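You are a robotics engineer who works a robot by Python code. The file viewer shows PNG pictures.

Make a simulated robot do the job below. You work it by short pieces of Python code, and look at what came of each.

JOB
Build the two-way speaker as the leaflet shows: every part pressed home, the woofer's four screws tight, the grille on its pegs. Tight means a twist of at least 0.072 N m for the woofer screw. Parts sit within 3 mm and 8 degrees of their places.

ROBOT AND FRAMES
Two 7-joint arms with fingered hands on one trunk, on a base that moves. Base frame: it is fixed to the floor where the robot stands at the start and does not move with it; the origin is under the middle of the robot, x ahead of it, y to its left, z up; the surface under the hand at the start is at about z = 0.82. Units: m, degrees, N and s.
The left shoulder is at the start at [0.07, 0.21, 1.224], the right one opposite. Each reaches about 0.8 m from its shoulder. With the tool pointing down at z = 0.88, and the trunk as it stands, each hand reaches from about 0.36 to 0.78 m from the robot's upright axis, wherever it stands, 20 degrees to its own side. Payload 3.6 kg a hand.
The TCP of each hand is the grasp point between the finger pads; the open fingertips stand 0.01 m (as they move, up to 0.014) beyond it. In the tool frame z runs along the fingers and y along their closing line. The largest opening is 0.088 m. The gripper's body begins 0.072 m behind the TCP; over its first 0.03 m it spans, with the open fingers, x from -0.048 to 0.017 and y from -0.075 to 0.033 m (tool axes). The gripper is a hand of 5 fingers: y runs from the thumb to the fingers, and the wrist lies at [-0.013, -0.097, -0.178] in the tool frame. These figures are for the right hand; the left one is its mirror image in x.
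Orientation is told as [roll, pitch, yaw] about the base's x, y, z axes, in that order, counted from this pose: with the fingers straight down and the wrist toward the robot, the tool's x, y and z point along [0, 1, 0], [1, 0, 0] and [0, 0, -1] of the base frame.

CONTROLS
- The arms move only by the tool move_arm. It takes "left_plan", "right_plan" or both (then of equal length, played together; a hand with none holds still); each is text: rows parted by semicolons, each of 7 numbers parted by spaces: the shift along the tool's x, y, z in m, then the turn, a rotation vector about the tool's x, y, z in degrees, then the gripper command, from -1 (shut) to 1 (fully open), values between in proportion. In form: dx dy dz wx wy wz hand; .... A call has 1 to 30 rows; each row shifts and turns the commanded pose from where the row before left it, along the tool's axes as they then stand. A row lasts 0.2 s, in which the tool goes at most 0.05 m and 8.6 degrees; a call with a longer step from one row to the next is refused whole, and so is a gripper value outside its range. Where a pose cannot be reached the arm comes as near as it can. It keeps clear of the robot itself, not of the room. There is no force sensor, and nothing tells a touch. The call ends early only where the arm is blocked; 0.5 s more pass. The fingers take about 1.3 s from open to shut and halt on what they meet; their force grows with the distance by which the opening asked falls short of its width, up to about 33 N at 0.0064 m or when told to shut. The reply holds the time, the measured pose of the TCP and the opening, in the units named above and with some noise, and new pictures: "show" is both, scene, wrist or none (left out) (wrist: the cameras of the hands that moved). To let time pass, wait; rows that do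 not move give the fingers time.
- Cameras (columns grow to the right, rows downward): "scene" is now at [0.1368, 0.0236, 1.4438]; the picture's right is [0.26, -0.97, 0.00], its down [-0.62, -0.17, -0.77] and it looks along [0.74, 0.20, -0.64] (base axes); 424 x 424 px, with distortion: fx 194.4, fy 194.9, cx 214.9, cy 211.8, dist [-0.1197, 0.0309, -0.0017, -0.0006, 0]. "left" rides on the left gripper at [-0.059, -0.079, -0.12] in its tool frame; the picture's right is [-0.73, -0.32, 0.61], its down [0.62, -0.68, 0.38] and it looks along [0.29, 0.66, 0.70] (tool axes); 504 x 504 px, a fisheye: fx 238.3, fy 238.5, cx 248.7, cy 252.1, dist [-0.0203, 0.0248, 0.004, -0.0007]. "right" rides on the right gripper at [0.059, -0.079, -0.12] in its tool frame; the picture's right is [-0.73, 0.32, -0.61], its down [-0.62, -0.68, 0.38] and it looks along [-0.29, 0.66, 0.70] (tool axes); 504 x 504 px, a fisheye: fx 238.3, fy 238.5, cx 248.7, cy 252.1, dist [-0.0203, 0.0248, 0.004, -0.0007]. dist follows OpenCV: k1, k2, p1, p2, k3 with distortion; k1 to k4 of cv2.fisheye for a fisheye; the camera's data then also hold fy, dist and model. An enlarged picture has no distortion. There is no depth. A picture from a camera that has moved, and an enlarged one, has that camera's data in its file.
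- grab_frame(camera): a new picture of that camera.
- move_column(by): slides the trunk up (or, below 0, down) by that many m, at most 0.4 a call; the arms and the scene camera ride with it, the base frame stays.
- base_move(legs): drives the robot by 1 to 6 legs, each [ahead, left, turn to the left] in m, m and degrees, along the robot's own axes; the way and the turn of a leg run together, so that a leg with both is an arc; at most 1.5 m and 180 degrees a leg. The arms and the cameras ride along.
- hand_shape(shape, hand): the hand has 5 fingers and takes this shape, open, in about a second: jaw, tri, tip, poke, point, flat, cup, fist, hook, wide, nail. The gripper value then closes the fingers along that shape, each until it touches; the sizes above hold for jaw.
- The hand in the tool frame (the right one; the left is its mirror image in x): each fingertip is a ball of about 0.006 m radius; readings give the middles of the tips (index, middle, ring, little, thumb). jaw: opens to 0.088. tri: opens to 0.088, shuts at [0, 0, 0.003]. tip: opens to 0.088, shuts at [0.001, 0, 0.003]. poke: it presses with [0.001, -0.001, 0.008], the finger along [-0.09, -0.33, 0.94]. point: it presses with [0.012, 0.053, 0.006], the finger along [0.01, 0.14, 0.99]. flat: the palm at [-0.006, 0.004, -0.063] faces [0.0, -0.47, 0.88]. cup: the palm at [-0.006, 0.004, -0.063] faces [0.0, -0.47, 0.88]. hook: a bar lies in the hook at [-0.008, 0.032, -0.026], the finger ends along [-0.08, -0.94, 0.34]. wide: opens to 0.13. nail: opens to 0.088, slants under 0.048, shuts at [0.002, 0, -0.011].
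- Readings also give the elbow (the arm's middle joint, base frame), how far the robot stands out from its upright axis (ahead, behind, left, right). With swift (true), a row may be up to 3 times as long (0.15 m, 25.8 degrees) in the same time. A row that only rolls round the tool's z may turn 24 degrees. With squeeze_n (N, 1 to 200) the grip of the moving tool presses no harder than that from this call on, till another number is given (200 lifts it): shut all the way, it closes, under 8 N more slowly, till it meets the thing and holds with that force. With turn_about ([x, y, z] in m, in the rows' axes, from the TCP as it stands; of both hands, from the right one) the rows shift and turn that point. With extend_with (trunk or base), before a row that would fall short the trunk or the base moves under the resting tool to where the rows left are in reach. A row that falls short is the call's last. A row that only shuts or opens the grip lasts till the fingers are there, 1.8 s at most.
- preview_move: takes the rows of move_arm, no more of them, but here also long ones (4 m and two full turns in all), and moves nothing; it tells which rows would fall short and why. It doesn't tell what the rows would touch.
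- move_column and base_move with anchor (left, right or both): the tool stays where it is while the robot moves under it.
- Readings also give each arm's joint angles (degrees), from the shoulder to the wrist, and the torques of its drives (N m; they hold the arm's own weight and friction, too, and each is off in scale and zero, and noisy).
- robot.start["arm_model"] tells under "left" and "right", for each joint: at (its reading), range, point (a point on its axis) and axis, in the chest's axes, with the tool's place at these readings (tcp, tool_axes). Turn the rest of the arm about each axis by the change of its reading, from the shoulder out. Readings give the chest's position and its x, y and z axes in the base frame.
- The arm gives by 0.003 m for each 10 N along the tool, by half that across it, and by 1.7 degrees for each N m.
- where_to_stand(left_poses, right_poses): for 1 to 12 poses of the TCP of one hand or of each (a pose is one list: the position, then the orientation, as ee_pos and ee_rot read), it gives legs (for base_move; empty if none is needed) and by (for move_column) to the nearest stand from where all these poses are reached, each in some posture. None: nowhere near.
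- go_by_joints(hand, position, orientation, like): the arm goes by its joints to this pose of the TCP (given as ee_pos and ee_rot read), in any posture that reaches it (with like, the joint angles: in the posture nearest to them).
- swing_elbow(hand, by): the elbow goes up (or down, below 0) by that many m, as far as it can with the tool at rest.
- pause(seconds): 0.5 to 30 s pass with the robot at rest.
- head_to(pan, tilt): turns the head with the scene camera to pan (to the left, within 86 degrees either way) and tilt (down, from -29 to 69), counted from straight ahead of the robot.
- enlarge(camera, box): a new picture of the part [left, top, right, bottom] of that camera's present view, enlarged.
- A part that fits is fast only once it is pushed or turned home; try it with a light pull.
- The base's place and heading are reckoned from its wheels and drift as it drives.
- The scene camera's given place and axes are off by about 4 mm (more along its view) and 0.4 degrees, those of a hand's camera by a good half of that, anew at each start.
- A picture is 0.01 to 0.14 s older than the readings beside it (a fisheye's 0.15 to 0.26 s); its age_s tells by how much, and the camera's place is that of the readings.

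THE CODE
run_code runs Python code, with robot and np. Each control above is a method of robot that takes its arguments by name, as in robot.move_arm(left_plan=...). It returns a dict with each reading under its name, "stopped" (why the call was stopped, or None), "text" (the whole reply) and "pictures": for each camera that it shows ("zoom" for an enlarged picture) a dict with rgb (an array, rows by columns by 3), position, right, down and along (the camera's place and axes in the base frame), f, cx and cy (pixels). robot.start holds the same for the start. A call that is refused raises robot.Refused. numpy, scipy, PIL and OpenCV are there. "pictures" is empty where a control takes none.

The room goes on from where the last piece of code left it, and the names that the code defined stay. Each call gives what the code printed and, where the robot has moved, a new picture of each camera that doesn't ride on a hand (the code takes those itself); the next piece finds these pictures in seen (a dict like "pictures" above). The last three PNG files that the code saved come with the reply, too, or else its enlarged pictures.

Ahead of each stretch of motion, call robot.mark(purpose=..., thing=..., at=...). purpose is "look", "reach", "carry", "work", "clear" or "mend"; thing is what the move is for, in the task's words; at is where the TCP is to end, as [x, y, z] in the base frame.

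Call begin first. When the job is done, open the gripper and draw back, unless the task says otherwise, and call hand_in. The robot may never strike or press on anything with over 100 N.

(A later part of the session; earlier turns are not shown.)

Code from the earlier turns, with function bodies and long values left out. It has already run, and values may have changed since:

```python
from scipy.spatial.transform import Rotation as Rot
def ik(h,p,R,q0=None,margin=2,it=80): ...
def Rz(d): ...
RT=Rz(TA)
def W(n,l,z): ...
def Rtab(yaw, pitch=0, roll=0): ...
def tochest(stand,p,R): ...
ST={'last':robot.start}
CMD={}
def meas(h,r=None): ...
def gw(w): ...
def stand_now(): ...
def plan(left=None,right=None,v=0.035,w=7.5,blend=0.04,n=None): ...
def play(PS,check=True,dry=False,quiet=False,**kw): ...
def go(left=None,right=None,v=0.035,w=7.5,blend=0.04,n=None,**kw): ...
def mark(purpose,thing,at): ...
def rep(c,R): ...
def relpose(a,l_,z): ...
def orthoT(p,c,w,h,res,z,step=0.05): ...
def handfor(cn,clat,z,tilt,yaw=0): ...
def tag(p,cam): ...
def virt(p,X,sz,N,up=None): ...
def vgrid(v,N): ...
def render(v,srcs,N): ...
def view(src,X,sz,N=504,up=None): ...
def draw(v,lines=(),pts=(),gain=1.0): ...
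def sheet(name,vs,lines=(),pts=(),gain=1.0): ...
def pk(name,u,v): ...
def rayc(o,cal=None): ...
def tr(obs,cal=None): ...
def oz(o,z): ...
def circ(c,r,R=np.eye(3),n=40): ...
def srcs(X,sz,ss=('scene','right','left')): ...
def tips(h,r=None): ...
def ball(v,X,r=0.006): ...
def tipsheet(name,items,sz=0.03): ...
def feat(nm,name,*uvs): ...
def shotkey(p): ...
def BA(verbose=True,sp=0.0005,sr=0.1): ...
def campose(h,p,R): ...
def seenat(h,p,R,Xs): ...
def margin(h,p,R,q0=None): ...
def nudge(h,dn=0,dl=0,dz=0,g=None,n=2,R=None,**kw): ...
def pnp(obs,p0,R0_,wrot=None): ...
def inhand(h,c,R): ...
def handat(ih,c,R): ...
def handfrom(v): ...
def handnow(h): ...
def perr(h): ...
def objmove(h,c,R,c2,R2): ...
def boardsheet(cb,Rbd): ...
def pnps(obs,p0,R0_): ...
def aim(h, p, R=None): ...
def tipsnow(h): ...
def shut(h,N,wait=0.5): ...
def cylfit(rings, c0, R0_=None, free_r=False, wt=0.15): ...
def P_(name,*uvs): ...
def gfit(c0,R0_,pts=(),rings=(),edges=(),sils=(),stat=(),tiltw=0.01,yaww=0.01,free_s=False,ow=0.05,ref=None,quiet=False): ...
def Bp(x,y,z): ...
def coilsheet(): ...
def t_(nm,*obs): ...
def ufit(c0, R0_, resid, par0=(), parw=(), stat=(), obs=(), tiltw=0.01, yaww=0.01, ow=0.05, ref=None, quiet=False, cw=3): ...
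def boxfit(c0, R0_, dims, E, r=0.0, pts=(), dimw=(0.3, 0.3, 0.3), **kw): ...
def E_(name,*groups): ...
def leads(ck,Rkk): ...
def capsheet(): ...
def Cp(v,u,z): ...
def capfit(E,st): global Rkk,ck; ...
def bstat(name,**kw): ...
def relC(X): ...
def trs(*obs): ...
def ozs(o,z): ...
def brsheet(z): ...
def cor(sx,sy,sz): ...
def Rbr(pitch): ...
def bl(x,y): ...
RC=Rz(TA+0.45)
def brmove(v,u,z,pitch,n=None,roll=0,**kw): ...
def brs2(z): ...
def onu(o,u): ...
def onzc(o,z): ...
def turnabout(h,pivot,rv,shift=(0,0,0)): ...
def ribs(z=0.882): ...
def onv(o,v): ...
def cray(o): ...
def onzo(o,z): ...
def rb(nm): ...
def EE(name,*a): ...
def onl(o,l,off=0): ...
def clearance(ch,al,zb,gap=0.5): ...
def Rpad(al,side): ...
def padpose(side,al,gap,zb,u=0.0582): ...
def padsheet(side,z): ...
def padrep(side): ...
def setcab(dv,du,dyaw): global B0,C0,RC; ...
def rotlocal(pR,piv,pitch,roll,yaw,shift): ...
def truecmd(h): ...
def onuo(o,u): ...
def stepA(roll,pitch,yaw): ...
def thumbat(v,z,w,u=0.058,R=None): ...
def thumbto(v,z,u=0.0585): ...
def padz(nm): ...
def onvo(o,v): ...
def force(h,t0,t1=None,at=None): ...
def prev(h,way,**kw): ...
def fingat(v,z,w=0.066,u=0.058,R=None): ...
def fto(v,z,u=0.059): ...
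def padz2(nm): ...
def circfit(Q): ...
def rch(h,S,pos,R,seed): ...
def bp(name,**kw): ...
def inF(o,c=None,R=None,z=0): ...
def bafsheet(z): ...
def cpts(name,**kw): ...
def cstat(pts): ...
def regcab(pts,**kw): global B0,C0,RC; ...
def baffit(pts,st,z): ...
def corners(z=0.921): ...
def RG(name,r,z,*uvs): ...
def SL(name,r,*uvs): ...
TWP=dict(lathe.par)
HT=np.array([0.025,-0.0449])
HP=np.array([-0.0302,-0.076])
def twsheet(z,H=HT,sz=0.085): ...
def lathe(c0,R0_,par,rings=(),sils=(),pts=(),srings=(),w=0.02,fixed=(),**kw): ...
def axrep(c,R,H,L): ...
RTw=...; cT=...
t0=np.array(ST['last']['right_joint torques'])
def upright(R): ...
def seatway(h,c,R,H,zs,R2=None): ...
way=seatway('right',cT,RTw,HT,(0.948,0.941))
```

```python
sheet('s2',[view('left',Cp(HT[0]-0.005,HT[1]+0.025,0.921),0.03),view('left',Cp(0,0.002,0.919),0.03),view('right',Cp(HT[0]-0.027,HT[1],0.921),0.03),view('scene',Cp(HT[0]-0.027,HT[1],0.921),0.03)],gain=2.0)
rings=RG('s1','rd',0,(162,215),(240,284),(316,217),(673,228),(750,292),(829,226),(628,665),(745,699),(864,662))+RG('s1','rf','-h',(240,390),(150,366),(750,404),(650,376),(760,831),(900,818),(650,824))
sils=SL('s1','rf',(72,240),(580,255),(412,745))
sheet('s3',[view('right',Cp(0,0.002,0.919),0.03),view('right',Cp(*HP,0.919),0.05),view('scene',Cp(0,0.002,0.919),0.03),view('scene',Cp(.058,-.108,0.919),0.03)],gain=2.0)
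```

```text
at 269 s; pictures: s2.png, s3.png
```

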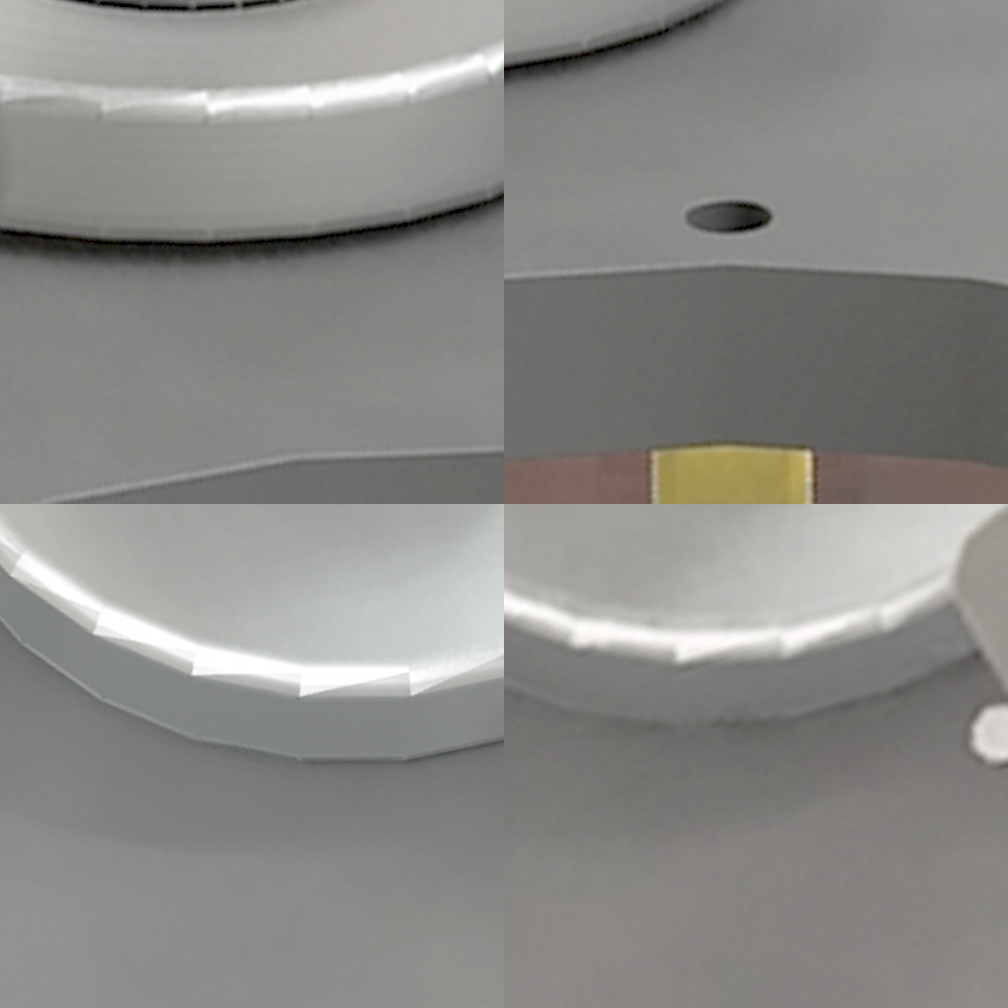

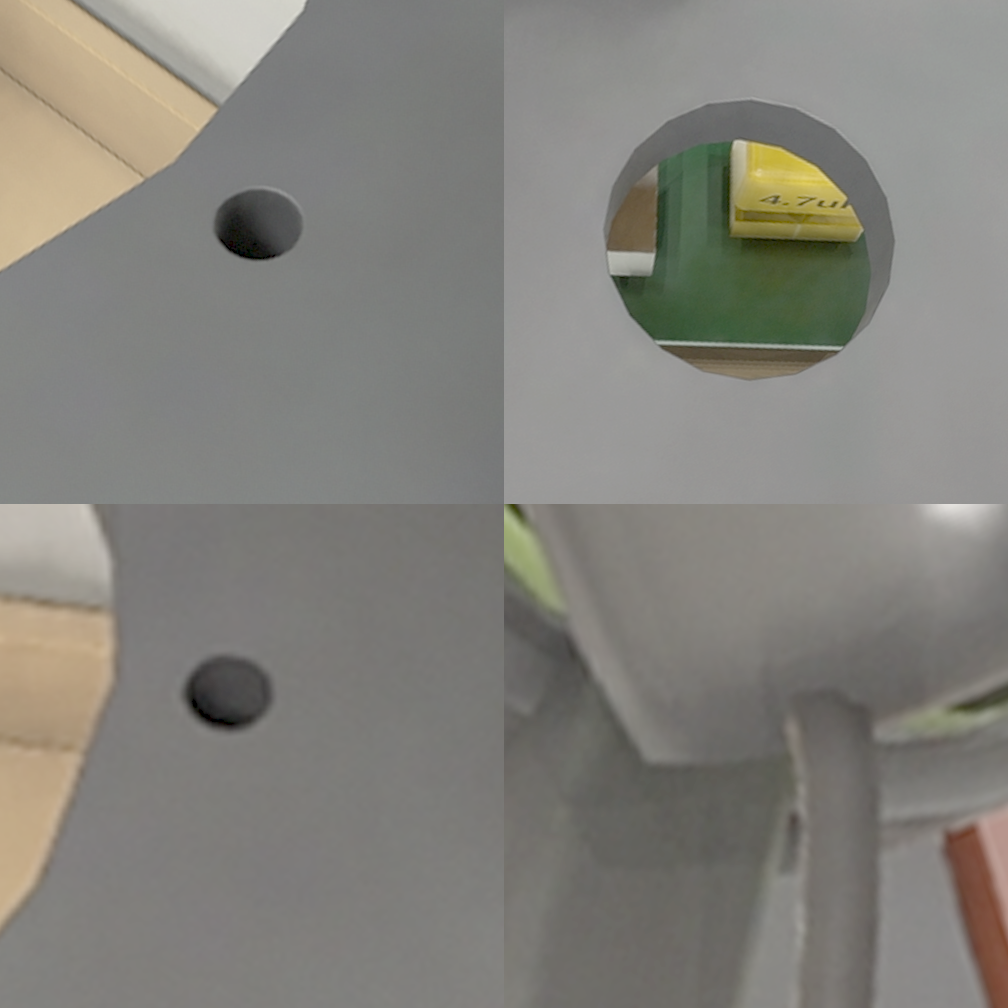

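```python
rings+=RG('s2','rf','-h',(210,241),(410,220),(50,236),(300,758),(105,700),(410,760),(700,722))+RG('s2','rf','-c',(210,124),(300,697),(410,697),(680,666))
st=[(pk('s2',729,217),Cp(0,.002,.919)),(pk('s3',259,223),Cp(0,.002,.919)),(pk('s3',228,691),Cp(0,.002,.919))]
sr=RG('s3',0.0143,Cp(*HP,0.919),(604,235),(750,97),(895,240),(750,380))
cT,RTw=lathe(Cp(*HT,0.929),RC,dict(TWP),rings,sils,srings=sr,w=1,ow=0.05,stat=st,tiltw=0.3); print(ufit.res.round(1)); axrep(cT,RTw,HT,lathe.par['h'])
```

```text
centre [0.4986 0.1741 0.9298] rpy [-0.01 -0.66 -0.4 ] par [12.85 27.87  9.12  1.7  20.92 26.04] rms 0.13 max 0.37 {'scene': [-0.2, 0.6, -1.8], 'right': [-0.9, -0.3, -0.9], 'left': [-1.3, -0.7, -2.1]}
[ 0.  -0.  -0.  -0.1  0.2 -0.   0.  -0.1 -0.1 -0.1 -0.4 -0.   0.  -0.2  0.1 -0.2  0.1  0.   0.2 -0.  -0.   0.2  0.   0.1 -0.1 -0.1  0.3  0.2  0.1  0.1  0.2
  0.4  0.1  0.2 -0.1 -0.  -0.   0.1  0.   0.1  0.1  0.   0.1]
top rel hole [-0.6  0.4 10.8] bottom [-0.5  0.4  1.6] rpy [-0.01 -0.66  0.  ]
at 269 s; pictures: none, as the robot has not moved
```

```python
pm,Rm=meas('right'); p0,Rc_=CMD['right']; o=ufit.off['right']
p1=np.r_[p0[:2],pm[2]+0.0005]
play({'right':[(p1,Rc_,-1.0),(p1,Rc_,gw(0.061)),(p1,Rc_,gw(0.061))]},squeeze_n=200,quiet=True)
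pc=p1+Rc_@np.array([0,-0.0015,0])
go(right=[(p1+[0,0,0.012],Rc_,gw(0.060)),(pc+[0,0,0.0145],Rc_,gw(0.031))],n=5,blend=0.002)
t0=np.array(ST['last']['right_joint torques'])
tp=tipsnow('right'); print([(relC(x+o)-np.r_[HT*1000,929.8]).round(1) for x in tp])
twsheet(0.925)
```

```text
right T [0.5    0.1728 0.9445] err mm [1.1 1.6 0.2] deg [ 0.1  0.  -0.2] w 0.0283 q [ 101   33 -108  127   56  -52   64] elb [ 0.43 -0.19  1.2 ]
[array([ 9.3, 20.4, 11.3]), array([20.3,  9.8, 11.3]), array([ 10.6, -19.5,  60.8]), array([ 16.5, -26.4,  65.5]), array([-14.4, -13.9,  11.4])]
at 272 s; pictures: scene, s1.png
```

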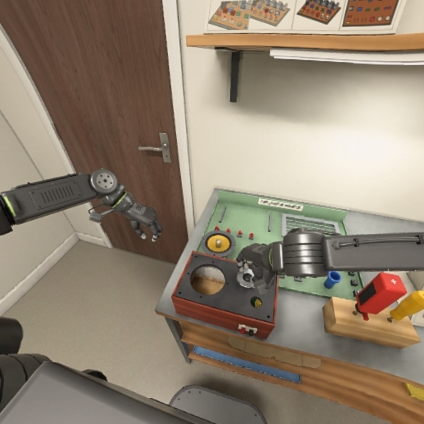

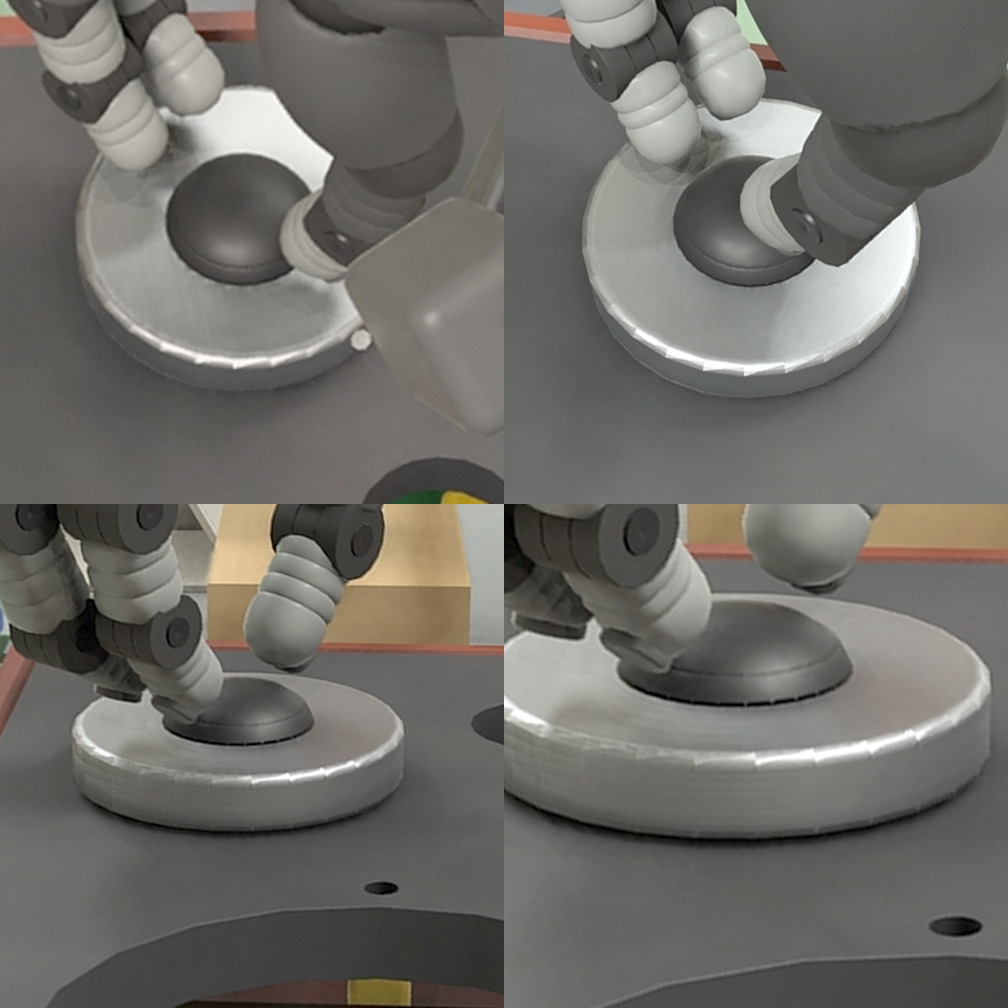

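```python
nudge('right',dn=-0.0003,dl=-0.0005,dz=-0.0145,n=5); print(force('right',t0)); twsheet(0.925)
```

```text
right T [0.5003 0.1727 0.9388] err mm [1.7 2.  9. ] deg [ 0.2 -0.  -0.2] w 0.0333 q [ 100   33 -110  127   54  -52   65] elb [ 0.43 -0.19  1.2 ]
(array([  0.9,   2. , -20.9]), array([ 0.44, -0.21, -0.45,  0.67, -0.19, -0.02,  0.01]))
at 274 s; pictures: scene, s1.png
```

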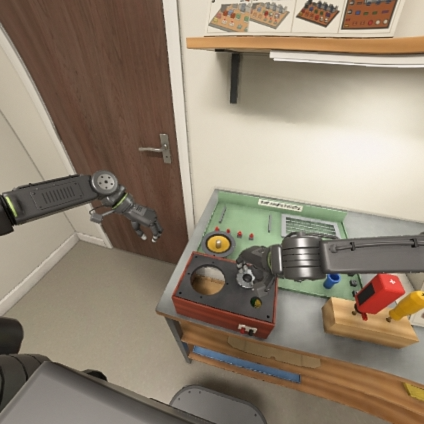

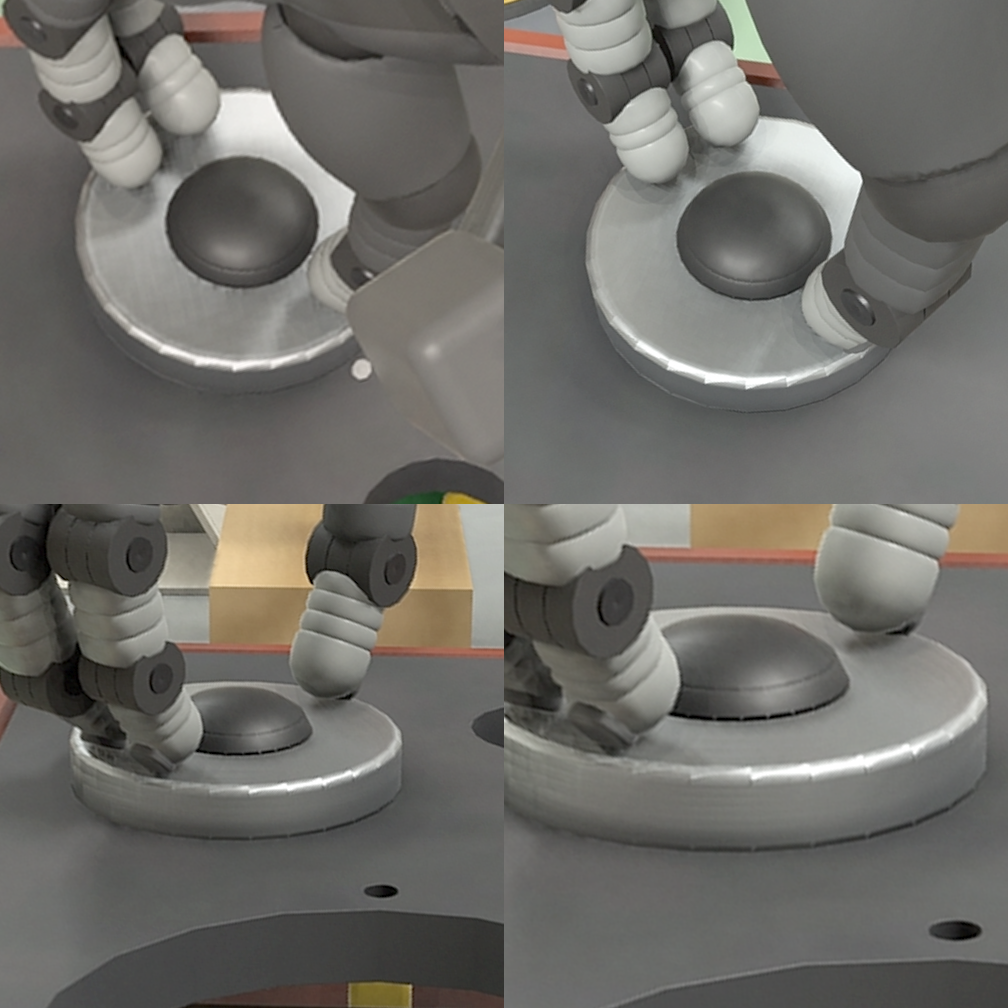

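```python
nudge('right',dz=-0.003,n=1); print(force('right',t0))
sheet('s3',[view('left',Cp(*HT,0.921),0.055)],gain=1.4)
pm,Rm=meas('right'); p0,Rc_=CMD['right']
mark('clear','tweeter',pm+[0,0,0.03])
go(right=[(np.r_[p0[:2],pm[2]+0.003],Rc_,None)],n=2,quiet=True)
Rg=Rtab(45)
way=[(pm+[0,0,0.035],Rc_,gw(0.04)),(W(0.60,0.03,0.975),Rg,gw(0.05)),(W(0.595,-0.073,0.935),Rg,gw(0.052)),(W(0.595,-0.073,0.91),Rg,gw(0.052))]
print([margin('right',*w[:2]) for w in way[1:]])
PS=plan(right=way,blend=0.03); play(PS,dry=True)
sheet('s1',[view('scene',W(0.53,-0.13,0.95),0.32,1008)],gain=1.2)
```

```text
right T [0.4991 0.1721 0.9372] err mm [ 0.5  1.4 10.4] deg [ 0.5 -0.3 -0.1] w 0.0253 q [ 100   33 -110  127   53  -51   66] elb [ 0.43 -0.19  1.2 ]
(array([  0.5,   0.8, -25.2]), array([ 0.49, -0.86, -0.14,  0.14, -0.04, -0.07,  0.02]))
[(array([ 88.,  54., -89., 110.,  80., -54.,  15.]), np.float64(0.0), array([ 0.36, -0.28,  1.15])), (array([ 78.,  67., -84., 108.,  88., -50.,  -6.]), np.float64(0.0), array([ 0.3 , -0.32,  1.13])), (array([ 75.,  67., -84., 107.,  86., -47.,  -6.]), np.float64(0.0), array([ 0.3 , -0.32,  1.12]))]
12 rows every row is in reach
right fingertips at the last pose, as now bent (base frame): [[0.598, 0.108, 0.908], [0.611, 0.101, 0.908], [0.61, 0.071, 0.959], [0.617, 0.065, 0.964], [0.584, 0.068, 0.909]]
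at 276 s; pictures: scene, s3.png, s1.png
```

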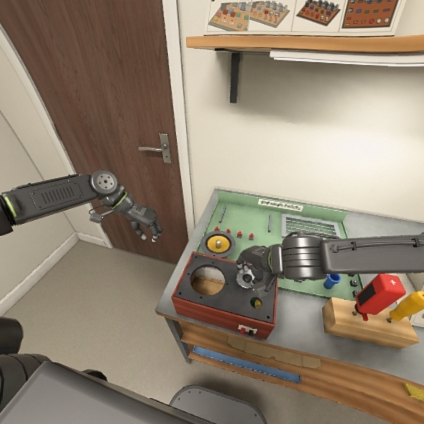

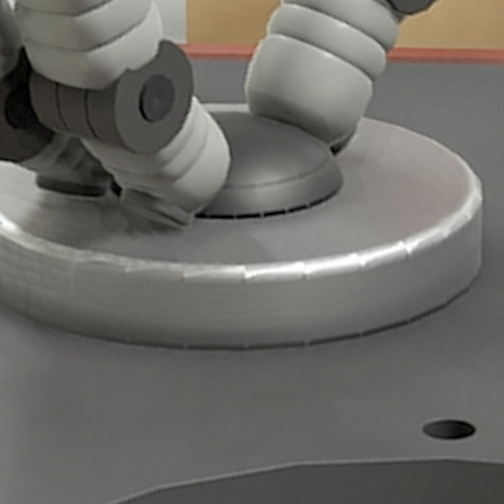

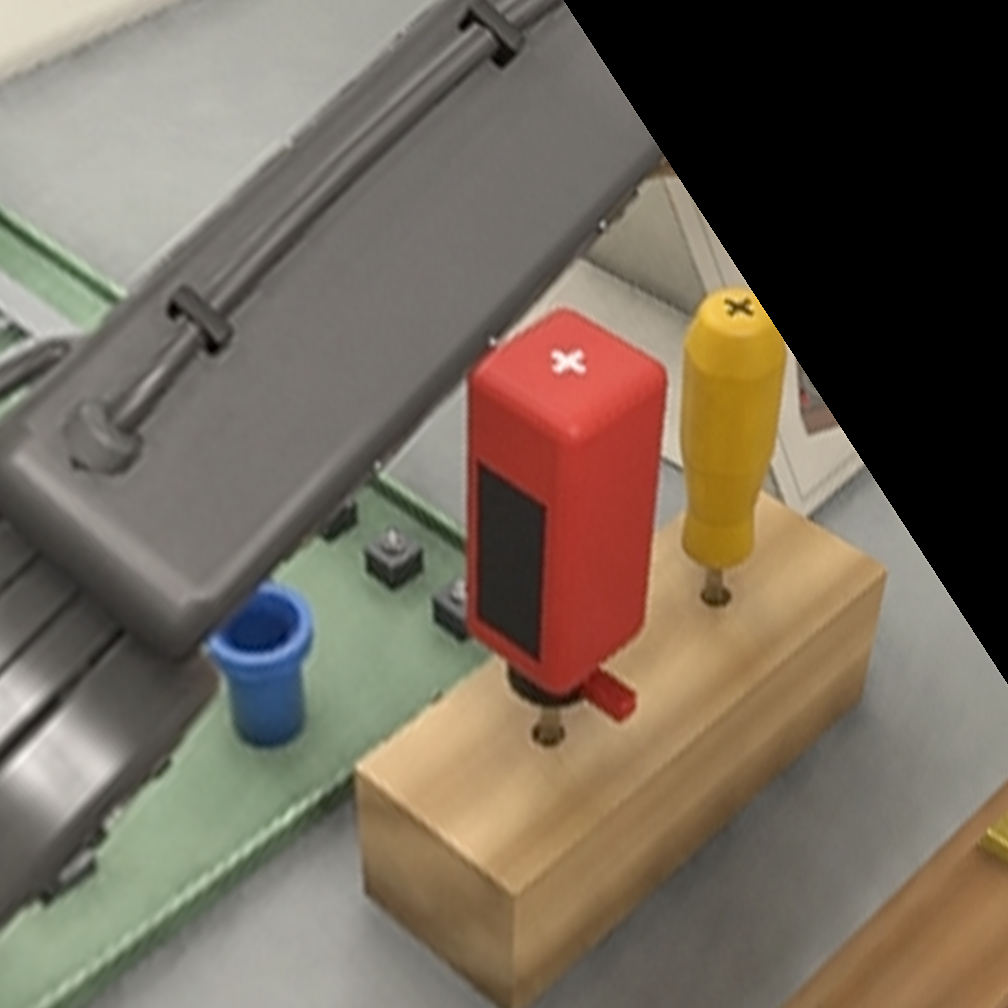

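```python
OBS={'red':((0.461,-0.137,0.88),(0.509,-0.089,1.047)),'yellow':((0.47,-0.21,0.88),(0.51,-0.17,1.012)),'leaflet':((0.54,-0.6,0.82),(0.73,-0.285,1.09)),'block':((0.445,-0.25,0.82),(0.525,-0.058,0.886))}
def clear(h,poses,obs=None,verbose=True):
    S=stand_now(); q=ST['last'][h+'_joint angles']; best={}; sx=1 if h=='right' else -1
    for p,R,*_ in poses:
        pc,Rc2=tochest(S,p,R); q,e,pts=ik(h,pc,Rc2,q,it=45); pts=pts@Rz(S[2]).T+np.array([S[0],S[1],S[3]])
        tl=lambda v: (p+R@np.array([v[0]*sx,v[1],v[2]]))@RT
        balls=[('fore',pts[3]+(pts[5]-pts[3])*t,0.052) for t in np.linspace(0,1,9)]+[('upper',pts[1]+(pts[3]-pts[1])*t,0.06) for t in (0.5,0.75)]+[('wrist',tl((-.013,-.08,-.15)),0.042),('flange',tl((-.013,-.052,-.113)),0.038),('palm',tl((-.013,-.01,-.085)),0.035),('cam',tl((.066,-.086,-.128)),0.024),('cam2',tl((.035,-.075,-.125)),0.015)]
        for nm,c,r in balls:
            for k,(lo,hi) in (obs or OBS).items():
                d=np.linalg.norm(np.maximum(np.maximum(np.array(lo)-c,c-np.array(hi)),0))-r
                if k not in best or d<best[k][0]: best[k]=(round(d,3),nm)
    return best,q.round(0),pts[3].round(2)
Rg=Rtab(105)
way=[(pm+[0,0,0.035],Rc_,gw(0.04)),(W(0.59,0.07,0.985),Rtab(85),gw(0.05)),(W(0.597,-0.073,0.975),Rg,gw(0.052)),(W(0.596,-0.073,0.915),Rg,gw(0.052))]
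PS=plan(right=way,blend=0.03); print(clear('right',PS['right'])); print(clear('right',[(W(0.595,-0.073,0.878),Rg)])); play(PS,dry=True)
```

```text
({'red': (np.float64(0.034), 'cam'), 'yellow': (np.float64(0.03), 'cam'), 'leaflet': (np.float64(0.032), 'fore'), 'block': (np.float64(0.108), 'palm')}, array([ 84.,  52., -94.,  78., 126., -76., -85.]), array([ 0.36, -0.27,  1.14]))
({'red': (np.float64(0.024), 'fore'), 'yellow': (np.float64(0.02), 'cam'), 'leaflet': (np.float64(0.03), 'fore'), 'block': (np.float64(0.08), 'palm')}, array([ 81.,  51., -95.,  77., 125., -73., -88.]), array([ 0.37, -0.26,  1.12]))
13 rows every row is in reach
right fingertips at the last pose, as now bent (base frame): [[0.578, 0.101, 0.913], [0.591, 0.108, 0.913], [0.616, 0.093, 0.964], [0.625, 0.096, 0.969], [0.606, 0.068, 0.914]]
at 276 s; pictures: scene
```

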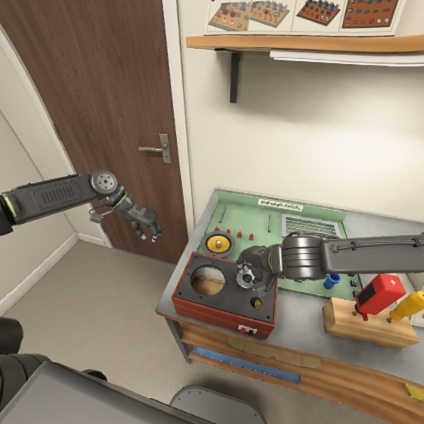

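```python
mark('reach','port tube',W(0.595,-0.073,0.878))
go(right=way[:2]+[(W(0.597,-0.073,0.975),Rg,gw(0.052)),(W(0.596,-0.073,0.94),Rg,gw(0.052))],blend=0.03)
print(clear('right',[(W(0.595,-0.073,0.878),Rg)]))
Pt=W(0.595,-0.073,0.86)
sheet('s1',[view('scene',Pt,0.09),view('right',Pt,0.085),view('left',Pt,0.09),view('scene',W(0.55,-0.14,1.0),0.3)],gain=1.2)
```

```text
right T [ 0.5971 -0.0744  0.9405] err mm [ 1.1 -1.4  0.5] deg [ 0.1 -0.2 -0.1] w 0.0501 q [ 91  54 -99  82 129 -75 -84] elb [ 0.36 -0.28  1.16]
({'red': (np.float64(0.024), 'fore'), 'yellow': (np.float64(0.019), 'fore'), 'leaflet': (np.float64(0.03), 'fore'), 'block': (np.float64(0.08), 'palm')}, array([ 79.,  51., -92.,  77., 124., -74., -88.]), array([ 0.36, -0.27,  1.12]))
at 279 s; pictures: scene, s1.png
```

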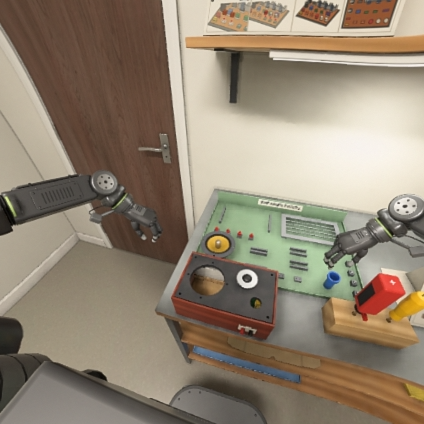

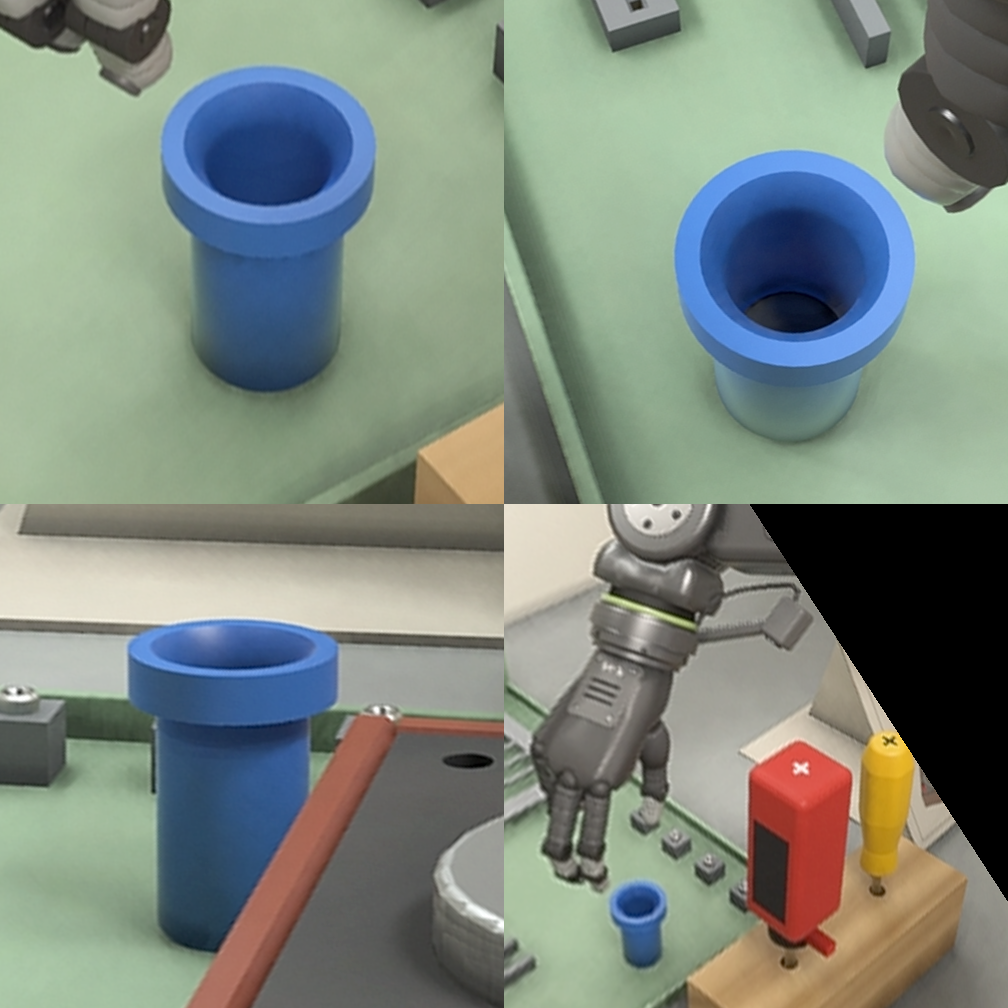

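```python
rings=RG('s1','rf',0,(161,143),(269,67),(376,146),(269,223),(675,258),(795,151),(914,258),(793,366),(128,650),(233,619),(339,655),(233,682))+RG('s1','ri',0,(187,143),(269,83),(352,144),(269,207),(701,253),(795,171),(889,253),(795,341))+RG('s1','rf','-h',(268,259),(790,386),(233,725))+RG('s1','rm','-H',(265,388),(787,441),(200,949))
sils=SL('s1','rm',(192,300),(342,300),(158,800),(309,780),(716,375),(860,375))
cP,RP=lathe(W(0.595,-0.073,0.88),RT,dict(rf=.018,ri=.014,h=.008,rm=.0135,H=.055),rings,sils,tiltw=1,ow=0.1,ref='right'); print(ufit.res.round(1)); PP=dict(lathe.par)
ph,Rh=handnow('right'); print('in hand',(Rh.T@(cP-ph)*1000).round(1),ST['last']['right_fingertips'])
```

```text
centre [ 0.5984 -0.0822  0.8731] rpy [-0.23 -0.13  0.  ] par [18.96 14.79  8.59 13.77 52.36] rms 0.20 max 0.44 {'scene': [-2.2, 2.3, -2.4], 'right': [0.0, -0.0, 0.1], 'left': [-0.9, -1.5, -3.5]}
[ 0.2 -0.   0.  -0.2 -0.2 -0.2 -0.2 -0.1 -0.   0.4  0.1  0.4 -0.2  0.1 -0.1  0.1 -0.1  0.1  0.1  0.   0.4 -0.  -0.3 -0.3 -0.   0.2  0.2  0.2 -0.  -0.1  0.1
 -0.1]
in hand [ 0.1 -9.1 66.1] [[0.0064, 0.0307, 0.0034], [-0.007, 0.033, 0.0037], [-0.0207, -0.0055, -0.0469], [-0.0309, -0.0081, -0.0523], [0.0003, -0.0317, 0.0022]]
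at 279 s; pictures: none, as the robot has not moved
```

```python
p0,Rc_=CMD['right']
p1=p0+Rc_@np.array([0.0001,-0.0078,0.045]); p2=p0+Rc_@np.array([0.0001,-0.0078,0.0668])
go(right=[(p1,Rc_,gw(0.05)),(p2,Rc_,gw(0.048))],n=6,blend=0.01)
sheet('s1',[view('scene',cP,0.08),view('right',cP,0.08),view('left',cP,0.07),view('scene',W(0.55,-0.14,1.0),0.3)],gain=1.2)
```

```text
right T [ 0.5985 -0.0799  0.8729] err mm [ 0.6  0.6 -0.3] deg [-0.  -0.2 -0.1] w 0.048 q [  86   52 -102   78  130  -70  -91] elb [ 0.37 -0.27  1.13]
at 281 s; pictures: scene, s1.png
```

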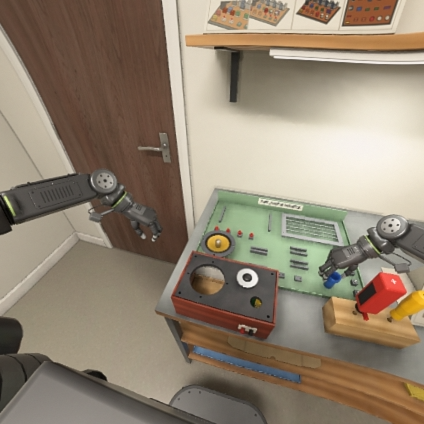

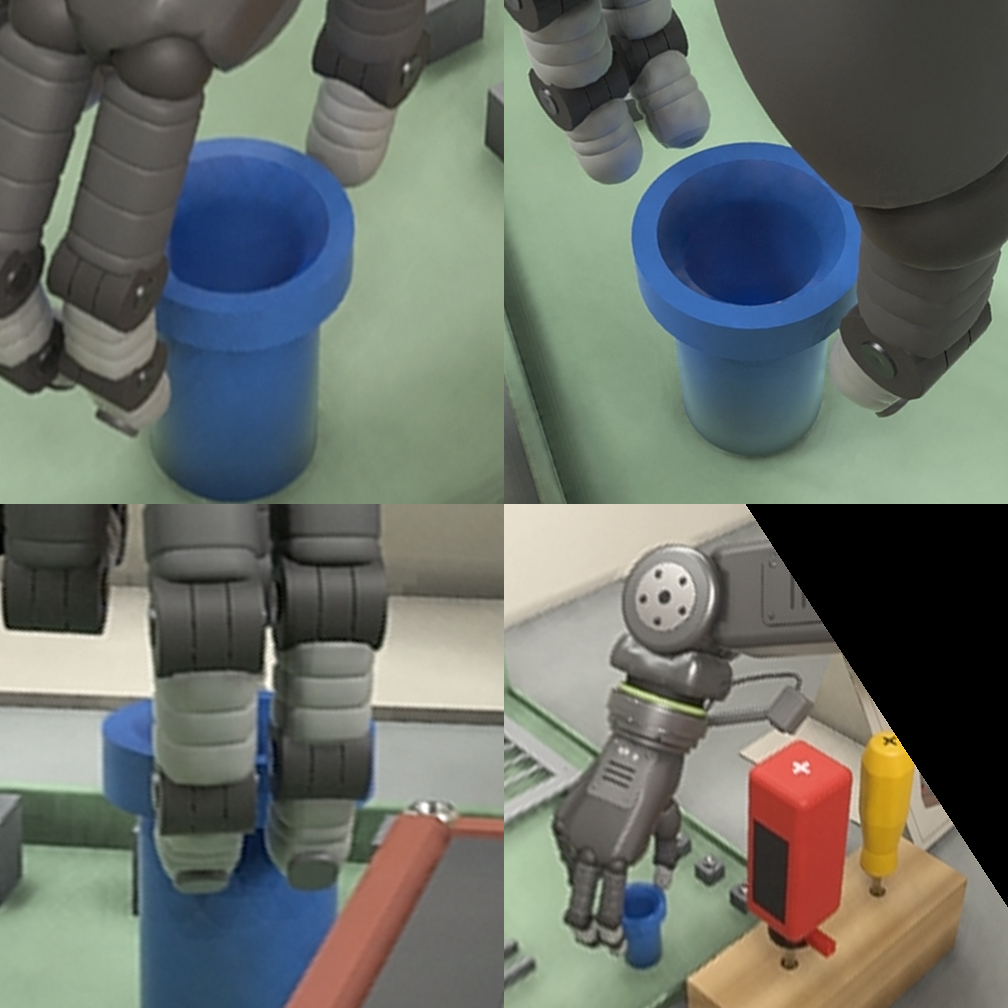

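```python
rings=RG('s1','rf',0,(355,218),(240,138),(240,312),(632,232),(748,142),(748,330),(103,728),(378,722))+RG('s1','ri',0,(328,218),(240,153),(240,292),(657,228),(750,160),(750,303))+RG('s1','rf','-h',(240,352),(748,361))+RG('s1','rm','-H',(235,498),(750,454))
sils=SL('s1','rm',(318,380),(681,385),(824,385),(140,900),(336,900))
tp=tipsnow('right')
cP,RP=lathe(cP,RT,PP,rings,sils,w=1,tiltw=1,ow=0.1,ref='right',stat=[(pk('s1',203,848),tp[1]),(pk('s1',310,845),tp[0]),(pk('s1',348,146),tp[4]),(pk('s1',135,395),tp[0])]); print(ufit.res.round(1))
ph,Rh=handnow('right'); print('in hand',(Rh.T@(cP-ph)*1000).round(1),ST['last']['right_fingertips'])
```

```text
centre [ 0.5986 -0.081   0.8771] rpy [ 0.01 -0.14 -0.  ] par [18.95 14.72  8.82 13.7  52.09] rms 0.25 max 0.43 {'scene': [0.1, 2.1, -1.4], 'right': [0.1, -0.1, 0.2], 'left': [-0.4, -1.9, -0.0]}
[-0.  -0.2 -0.  -0.2 -0.3  0.1 -0.   0.4 -0.1  0.4  0.   0.1 -0.3 -0.3  0.4 -0.  -0.2 -0.4  0.1  0.3  0.1  0.2 -0.3 -0.1 -0.2  0.4  0.2  0.2 -0.2 -0.4 -0.3
 -0.3  0.4  0.3  0.2]
in hand [-0.3 -2.5 -3.6] [[0.0065, 0.0301, 0.0035], [-0.0072, 0.0297, 0.0031], [-0.0207, -0.0055, -0.0469], [-0.0309, -0.0081, -0.0523], [0.0001, -0.0311, 0.002]]
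at 281 s; pictures: none, as the robot has not moved
```

```python
p0,Rc_=CMD['right']
go(right=[(p0+Rc_@np.array([0,-0.001,-0.0033]),Rc_,gw(0.046))],n=1,quiet=True)
shut('right',8)
p0,Rc_=CMD['right']
p,R=objmove('right',cP,RT,Cp(*HP,0.977),RT@Rz(-5))
way=[(p0+[0,0,0.075],Rc_,None),(p0+W(-0.005,0.02,0.125),Rc_,None),(W(0.54,0.08,1.005),R,None),(p+[0,0,0.022],R,None),(p,R,None)]
PS=plan(right=way,blend=0.03); print(clear('right',PS['right'])); play(PS,dry=True)
```

```text
width 0.0301 [[0.0077, 0.0195, 0.0028], [-0.0077, 0.0195, 0.0028], [-0.0003, -0.0223, 0.0018]]
({'red': (np.float64(0.033), 'fore'), 'yellow': (np.float64(0.023), 'cam'), 'leaflet': (np.float64(0.025), 'fore'), 'block': (np.float64(0.089), 'palm')}, array([ 88.,  43., -88., 123., 103., -57., -23.]), array([ 0.4 , -0.23,  1.15]))
14 rows every row is in reach
right fingertips at the last pose, as now bent (base frame): [[0.376, 0.269, 0.974], [0.39, 0.276, 0.974], [0.412, 0.258, 1.03], [0.422, 0.262, 1.035], [0.401, 0.235, 0.975]]
at 283 s; pictures: scene
```

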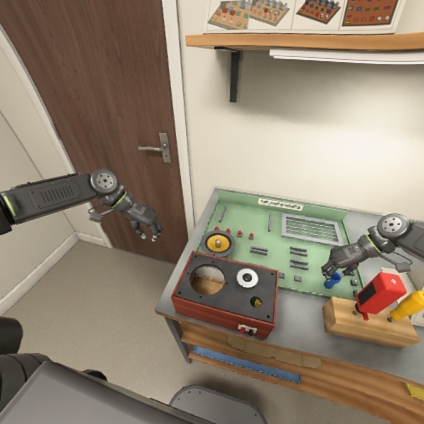

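```python
mark('carry','port tube',p+[0,0,-0.049])
play(PS)
print(clear('right',[(p+[0,0,-0.025],R),(p+[0,0,-0.05],R)]))
def ptsheet(z,sz=0.09):
    X=Cp(*HP,z); sheet('s1',[view('scene',X,sz),view('right',X,sz),view('left',X,sz),view('left',Cp(*HP,0.921),0.045)],gain=1.4)
ptsheet(0.948)
sheet('s2',[view('scene',Cp(*HP,0.921),0.045),view('right',Cp(*HP,0.921),0.045)],gain=1.6)
```

```text
right T [0.4442 0.1435 0.9773] err mm [0.8 1.  0.9] deg [-0.2  0.1 -0.2] w 0.0295 q [ 106   41 -108  125  112  -43  -26] elb [ 0.4  -0.23  1.22]
({'red': (np.float64(0.019), 'fore'), 'yellow': (np.float64(0.067), 'fore'), 'leaflet': (np.float64(0.106), 'fore'), 'block': (np.float64(0.173), 'fore')}, array([ 82.,  43., -91., 122.,  96., -53., -25.]), array([ 0.39, -0.23,  1.12]))
at 287 s; pictures: scene, s1.png, s2.png
```

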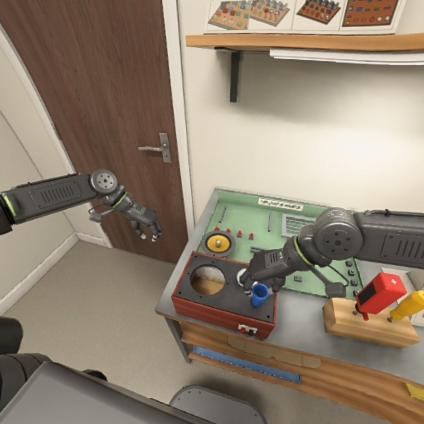

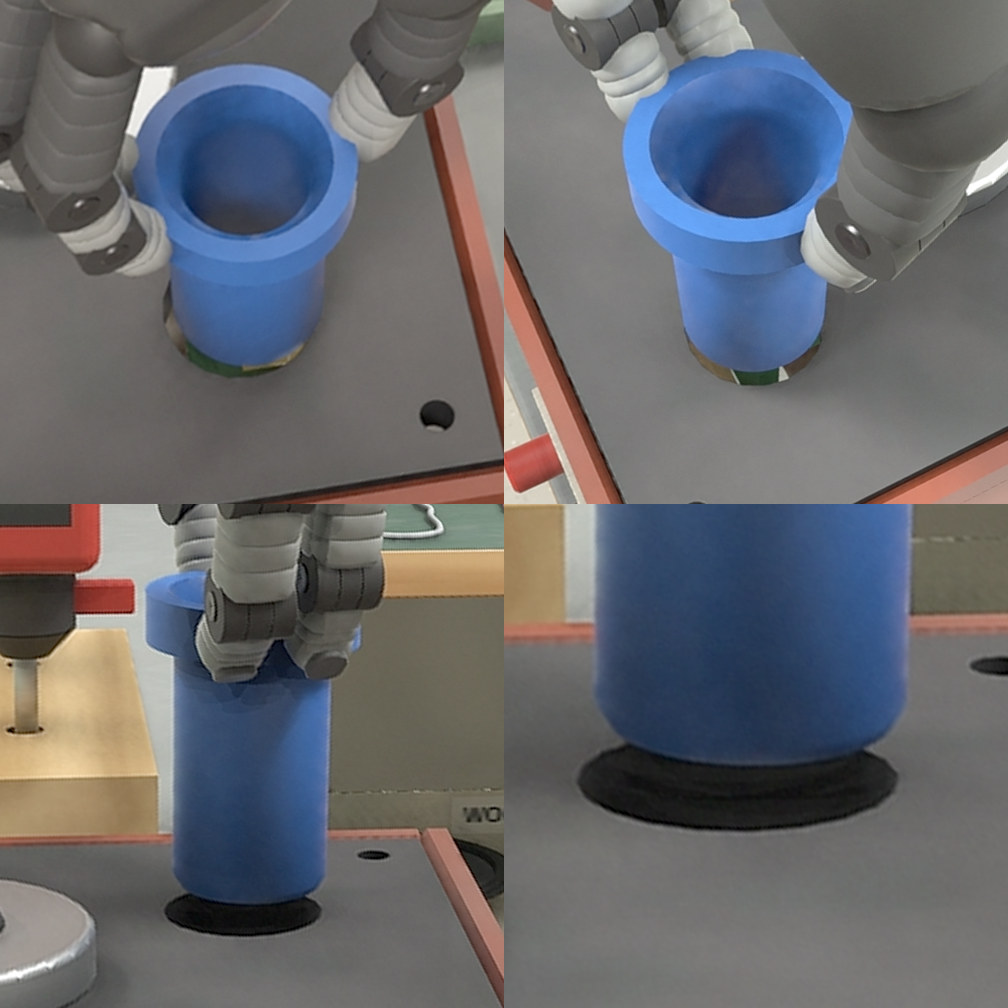

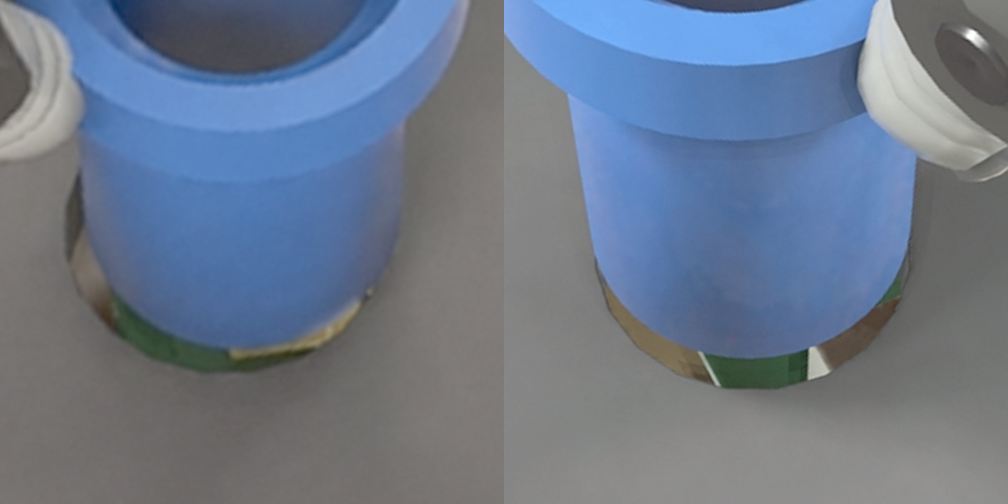

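```python
q=Cp(*HP,0.919)
rings=RG('s1','rf',0,(246,64),(357,165),(245,260),(623,148),(750,49),(750,242),(145,590))+RG('s1','ri',0,(156,160),(245,85),(334,160),(245,237),(649,143),(752,66),(752,217))+RG('s1','rf','-h',(245,286),(750,274))+RG('s2','rm','-H',(240,348),(755,357))+RG('s1','rm','-H',(750,766))
sils=SL('s1','rm',(173,680),(173,850),(331,700),(327,850),(593,680),(908,680))+SL('s2','rm',(82,190),(404,160),(570,100),(592,230),(916,170))
sr=RG('s1','rh',q,(577,780),(620,815),(738,830),(850,817),(899,777),(620,748))+RG('s2','rh',q,(64,230),(80,300),(130,345),(220,373),(310,355),(370,300),(596,270),(630,340),(720,387),(780,389),(860,350),(910,275))
cP,RP=lathe(Cp(*HP,0.977),RC,dict(PP,rh=.0143),rings,sils,srings=sr,w=1,ow=0.1,stat=[(pk('s1',436,415),Cp(-.058,-.108,.919)),(pk('s1',374,855),Cp(-.058,-.108,.919))]); print(ufit.res.round(1)); axrep(cP,RP,HP,0.053)
```

```text
centre [0.4422 0.1428 0.9776] rpy [-0.88 -0.68 -0.39] par [18.93 14.81  8.69 13.91 52.5  14.51] rms 0.20 max 0.46 {'scene': [-0.5, 0.7, -1.0], 'right': [-0.5, -0.7, -1.5], 'left': [-1.1, -0.3, 0.5]}
[-0.1  0.1 -0.1 -0.1 -0.2 -0.1  0.1  0.  -0.1  0.3 -0.3  0.1  0.1 -0.2  0.3 -0.1 -0.  -0.5  0.4  0.  -0.1  0.2  0.1  0.1  0.1  0.   0.3 -0.1 -0.2  0.   0.1
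 -0.1 -0.3 -0.2 -0.3 -0.2  0.1  0.4 -0.1 -0.2 -0.1 -0.  -0.1  0.3  0.3  0.4 -0.1 -0.2  0.1 -0.2  0.  -0.  -0.   0. ]
top rel hole [-1.5 -0.2 58.6] bottom [-0.9 -1.   5.7] rpy [-0.88 -0.68  0.01]
at 287 s; pictures: none, as the robot has not moved
```

```python
t0=np.array(ST['last']['right_joint torques'])
way=seatway('right',cP,RP,HP+[-0.0003,0],(0.9755,0.967))
mark('work','port tube',way[-1][0]+[0,0,-0.039])
go(right=way,n=4,blend=0.001); print(force('right',t0)); ptsheet(0.94)
```

```text
right T [0.4463 0.1428 0.9668] err mm [1.7 0.  1.1] deg [-0.  -0.3 -0.3] w 0.0295 q [ 104   42 -108  124  111  -42  -28] elb [ 0.4  -0.23  1.21]
(array([ 0.4, -0.7,  0.2]), array([-0.23, -0.13,  0.03, -0.34,  0.05, -0.02,  0.03]))
at 288 s; pictures: scene, s1.png
```

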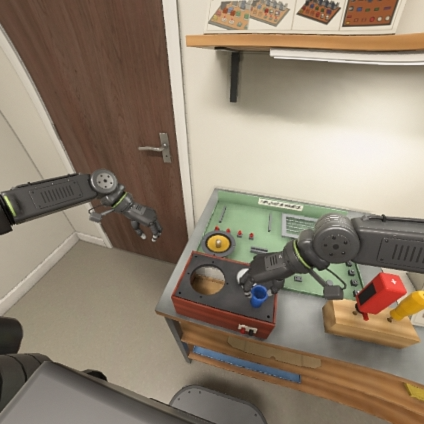

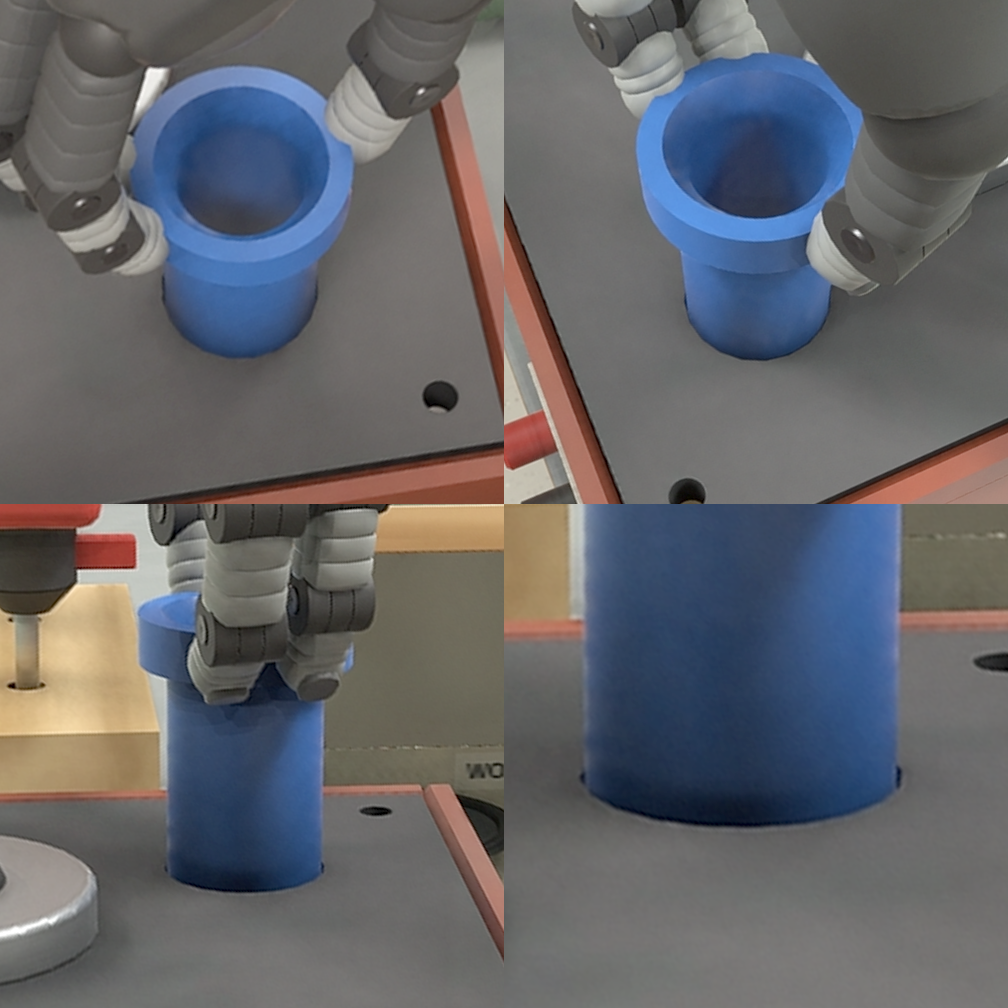

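```python
nudge('right',dz=-0.0365,n=7); print(force('right',t0)); ptsheet(0.925,0.07)
```

```text
right T [0.4467 0.1424 0.9307] err mm [ 2.1 -0.4  1.5] deg [-0.  -0.3 -0.3] w 0.0294 q [ 100   41 -112  124  106  -38  -28] elb [ 0.41 -0.23  1.19]
(array([ 0.4,  0.5, -0.4]), array([ 0.73, -0.56, -0.21,  0.09, -0.08, -0.  ,  0.09]))
at 290 s; pictures: scene, s1.png
```

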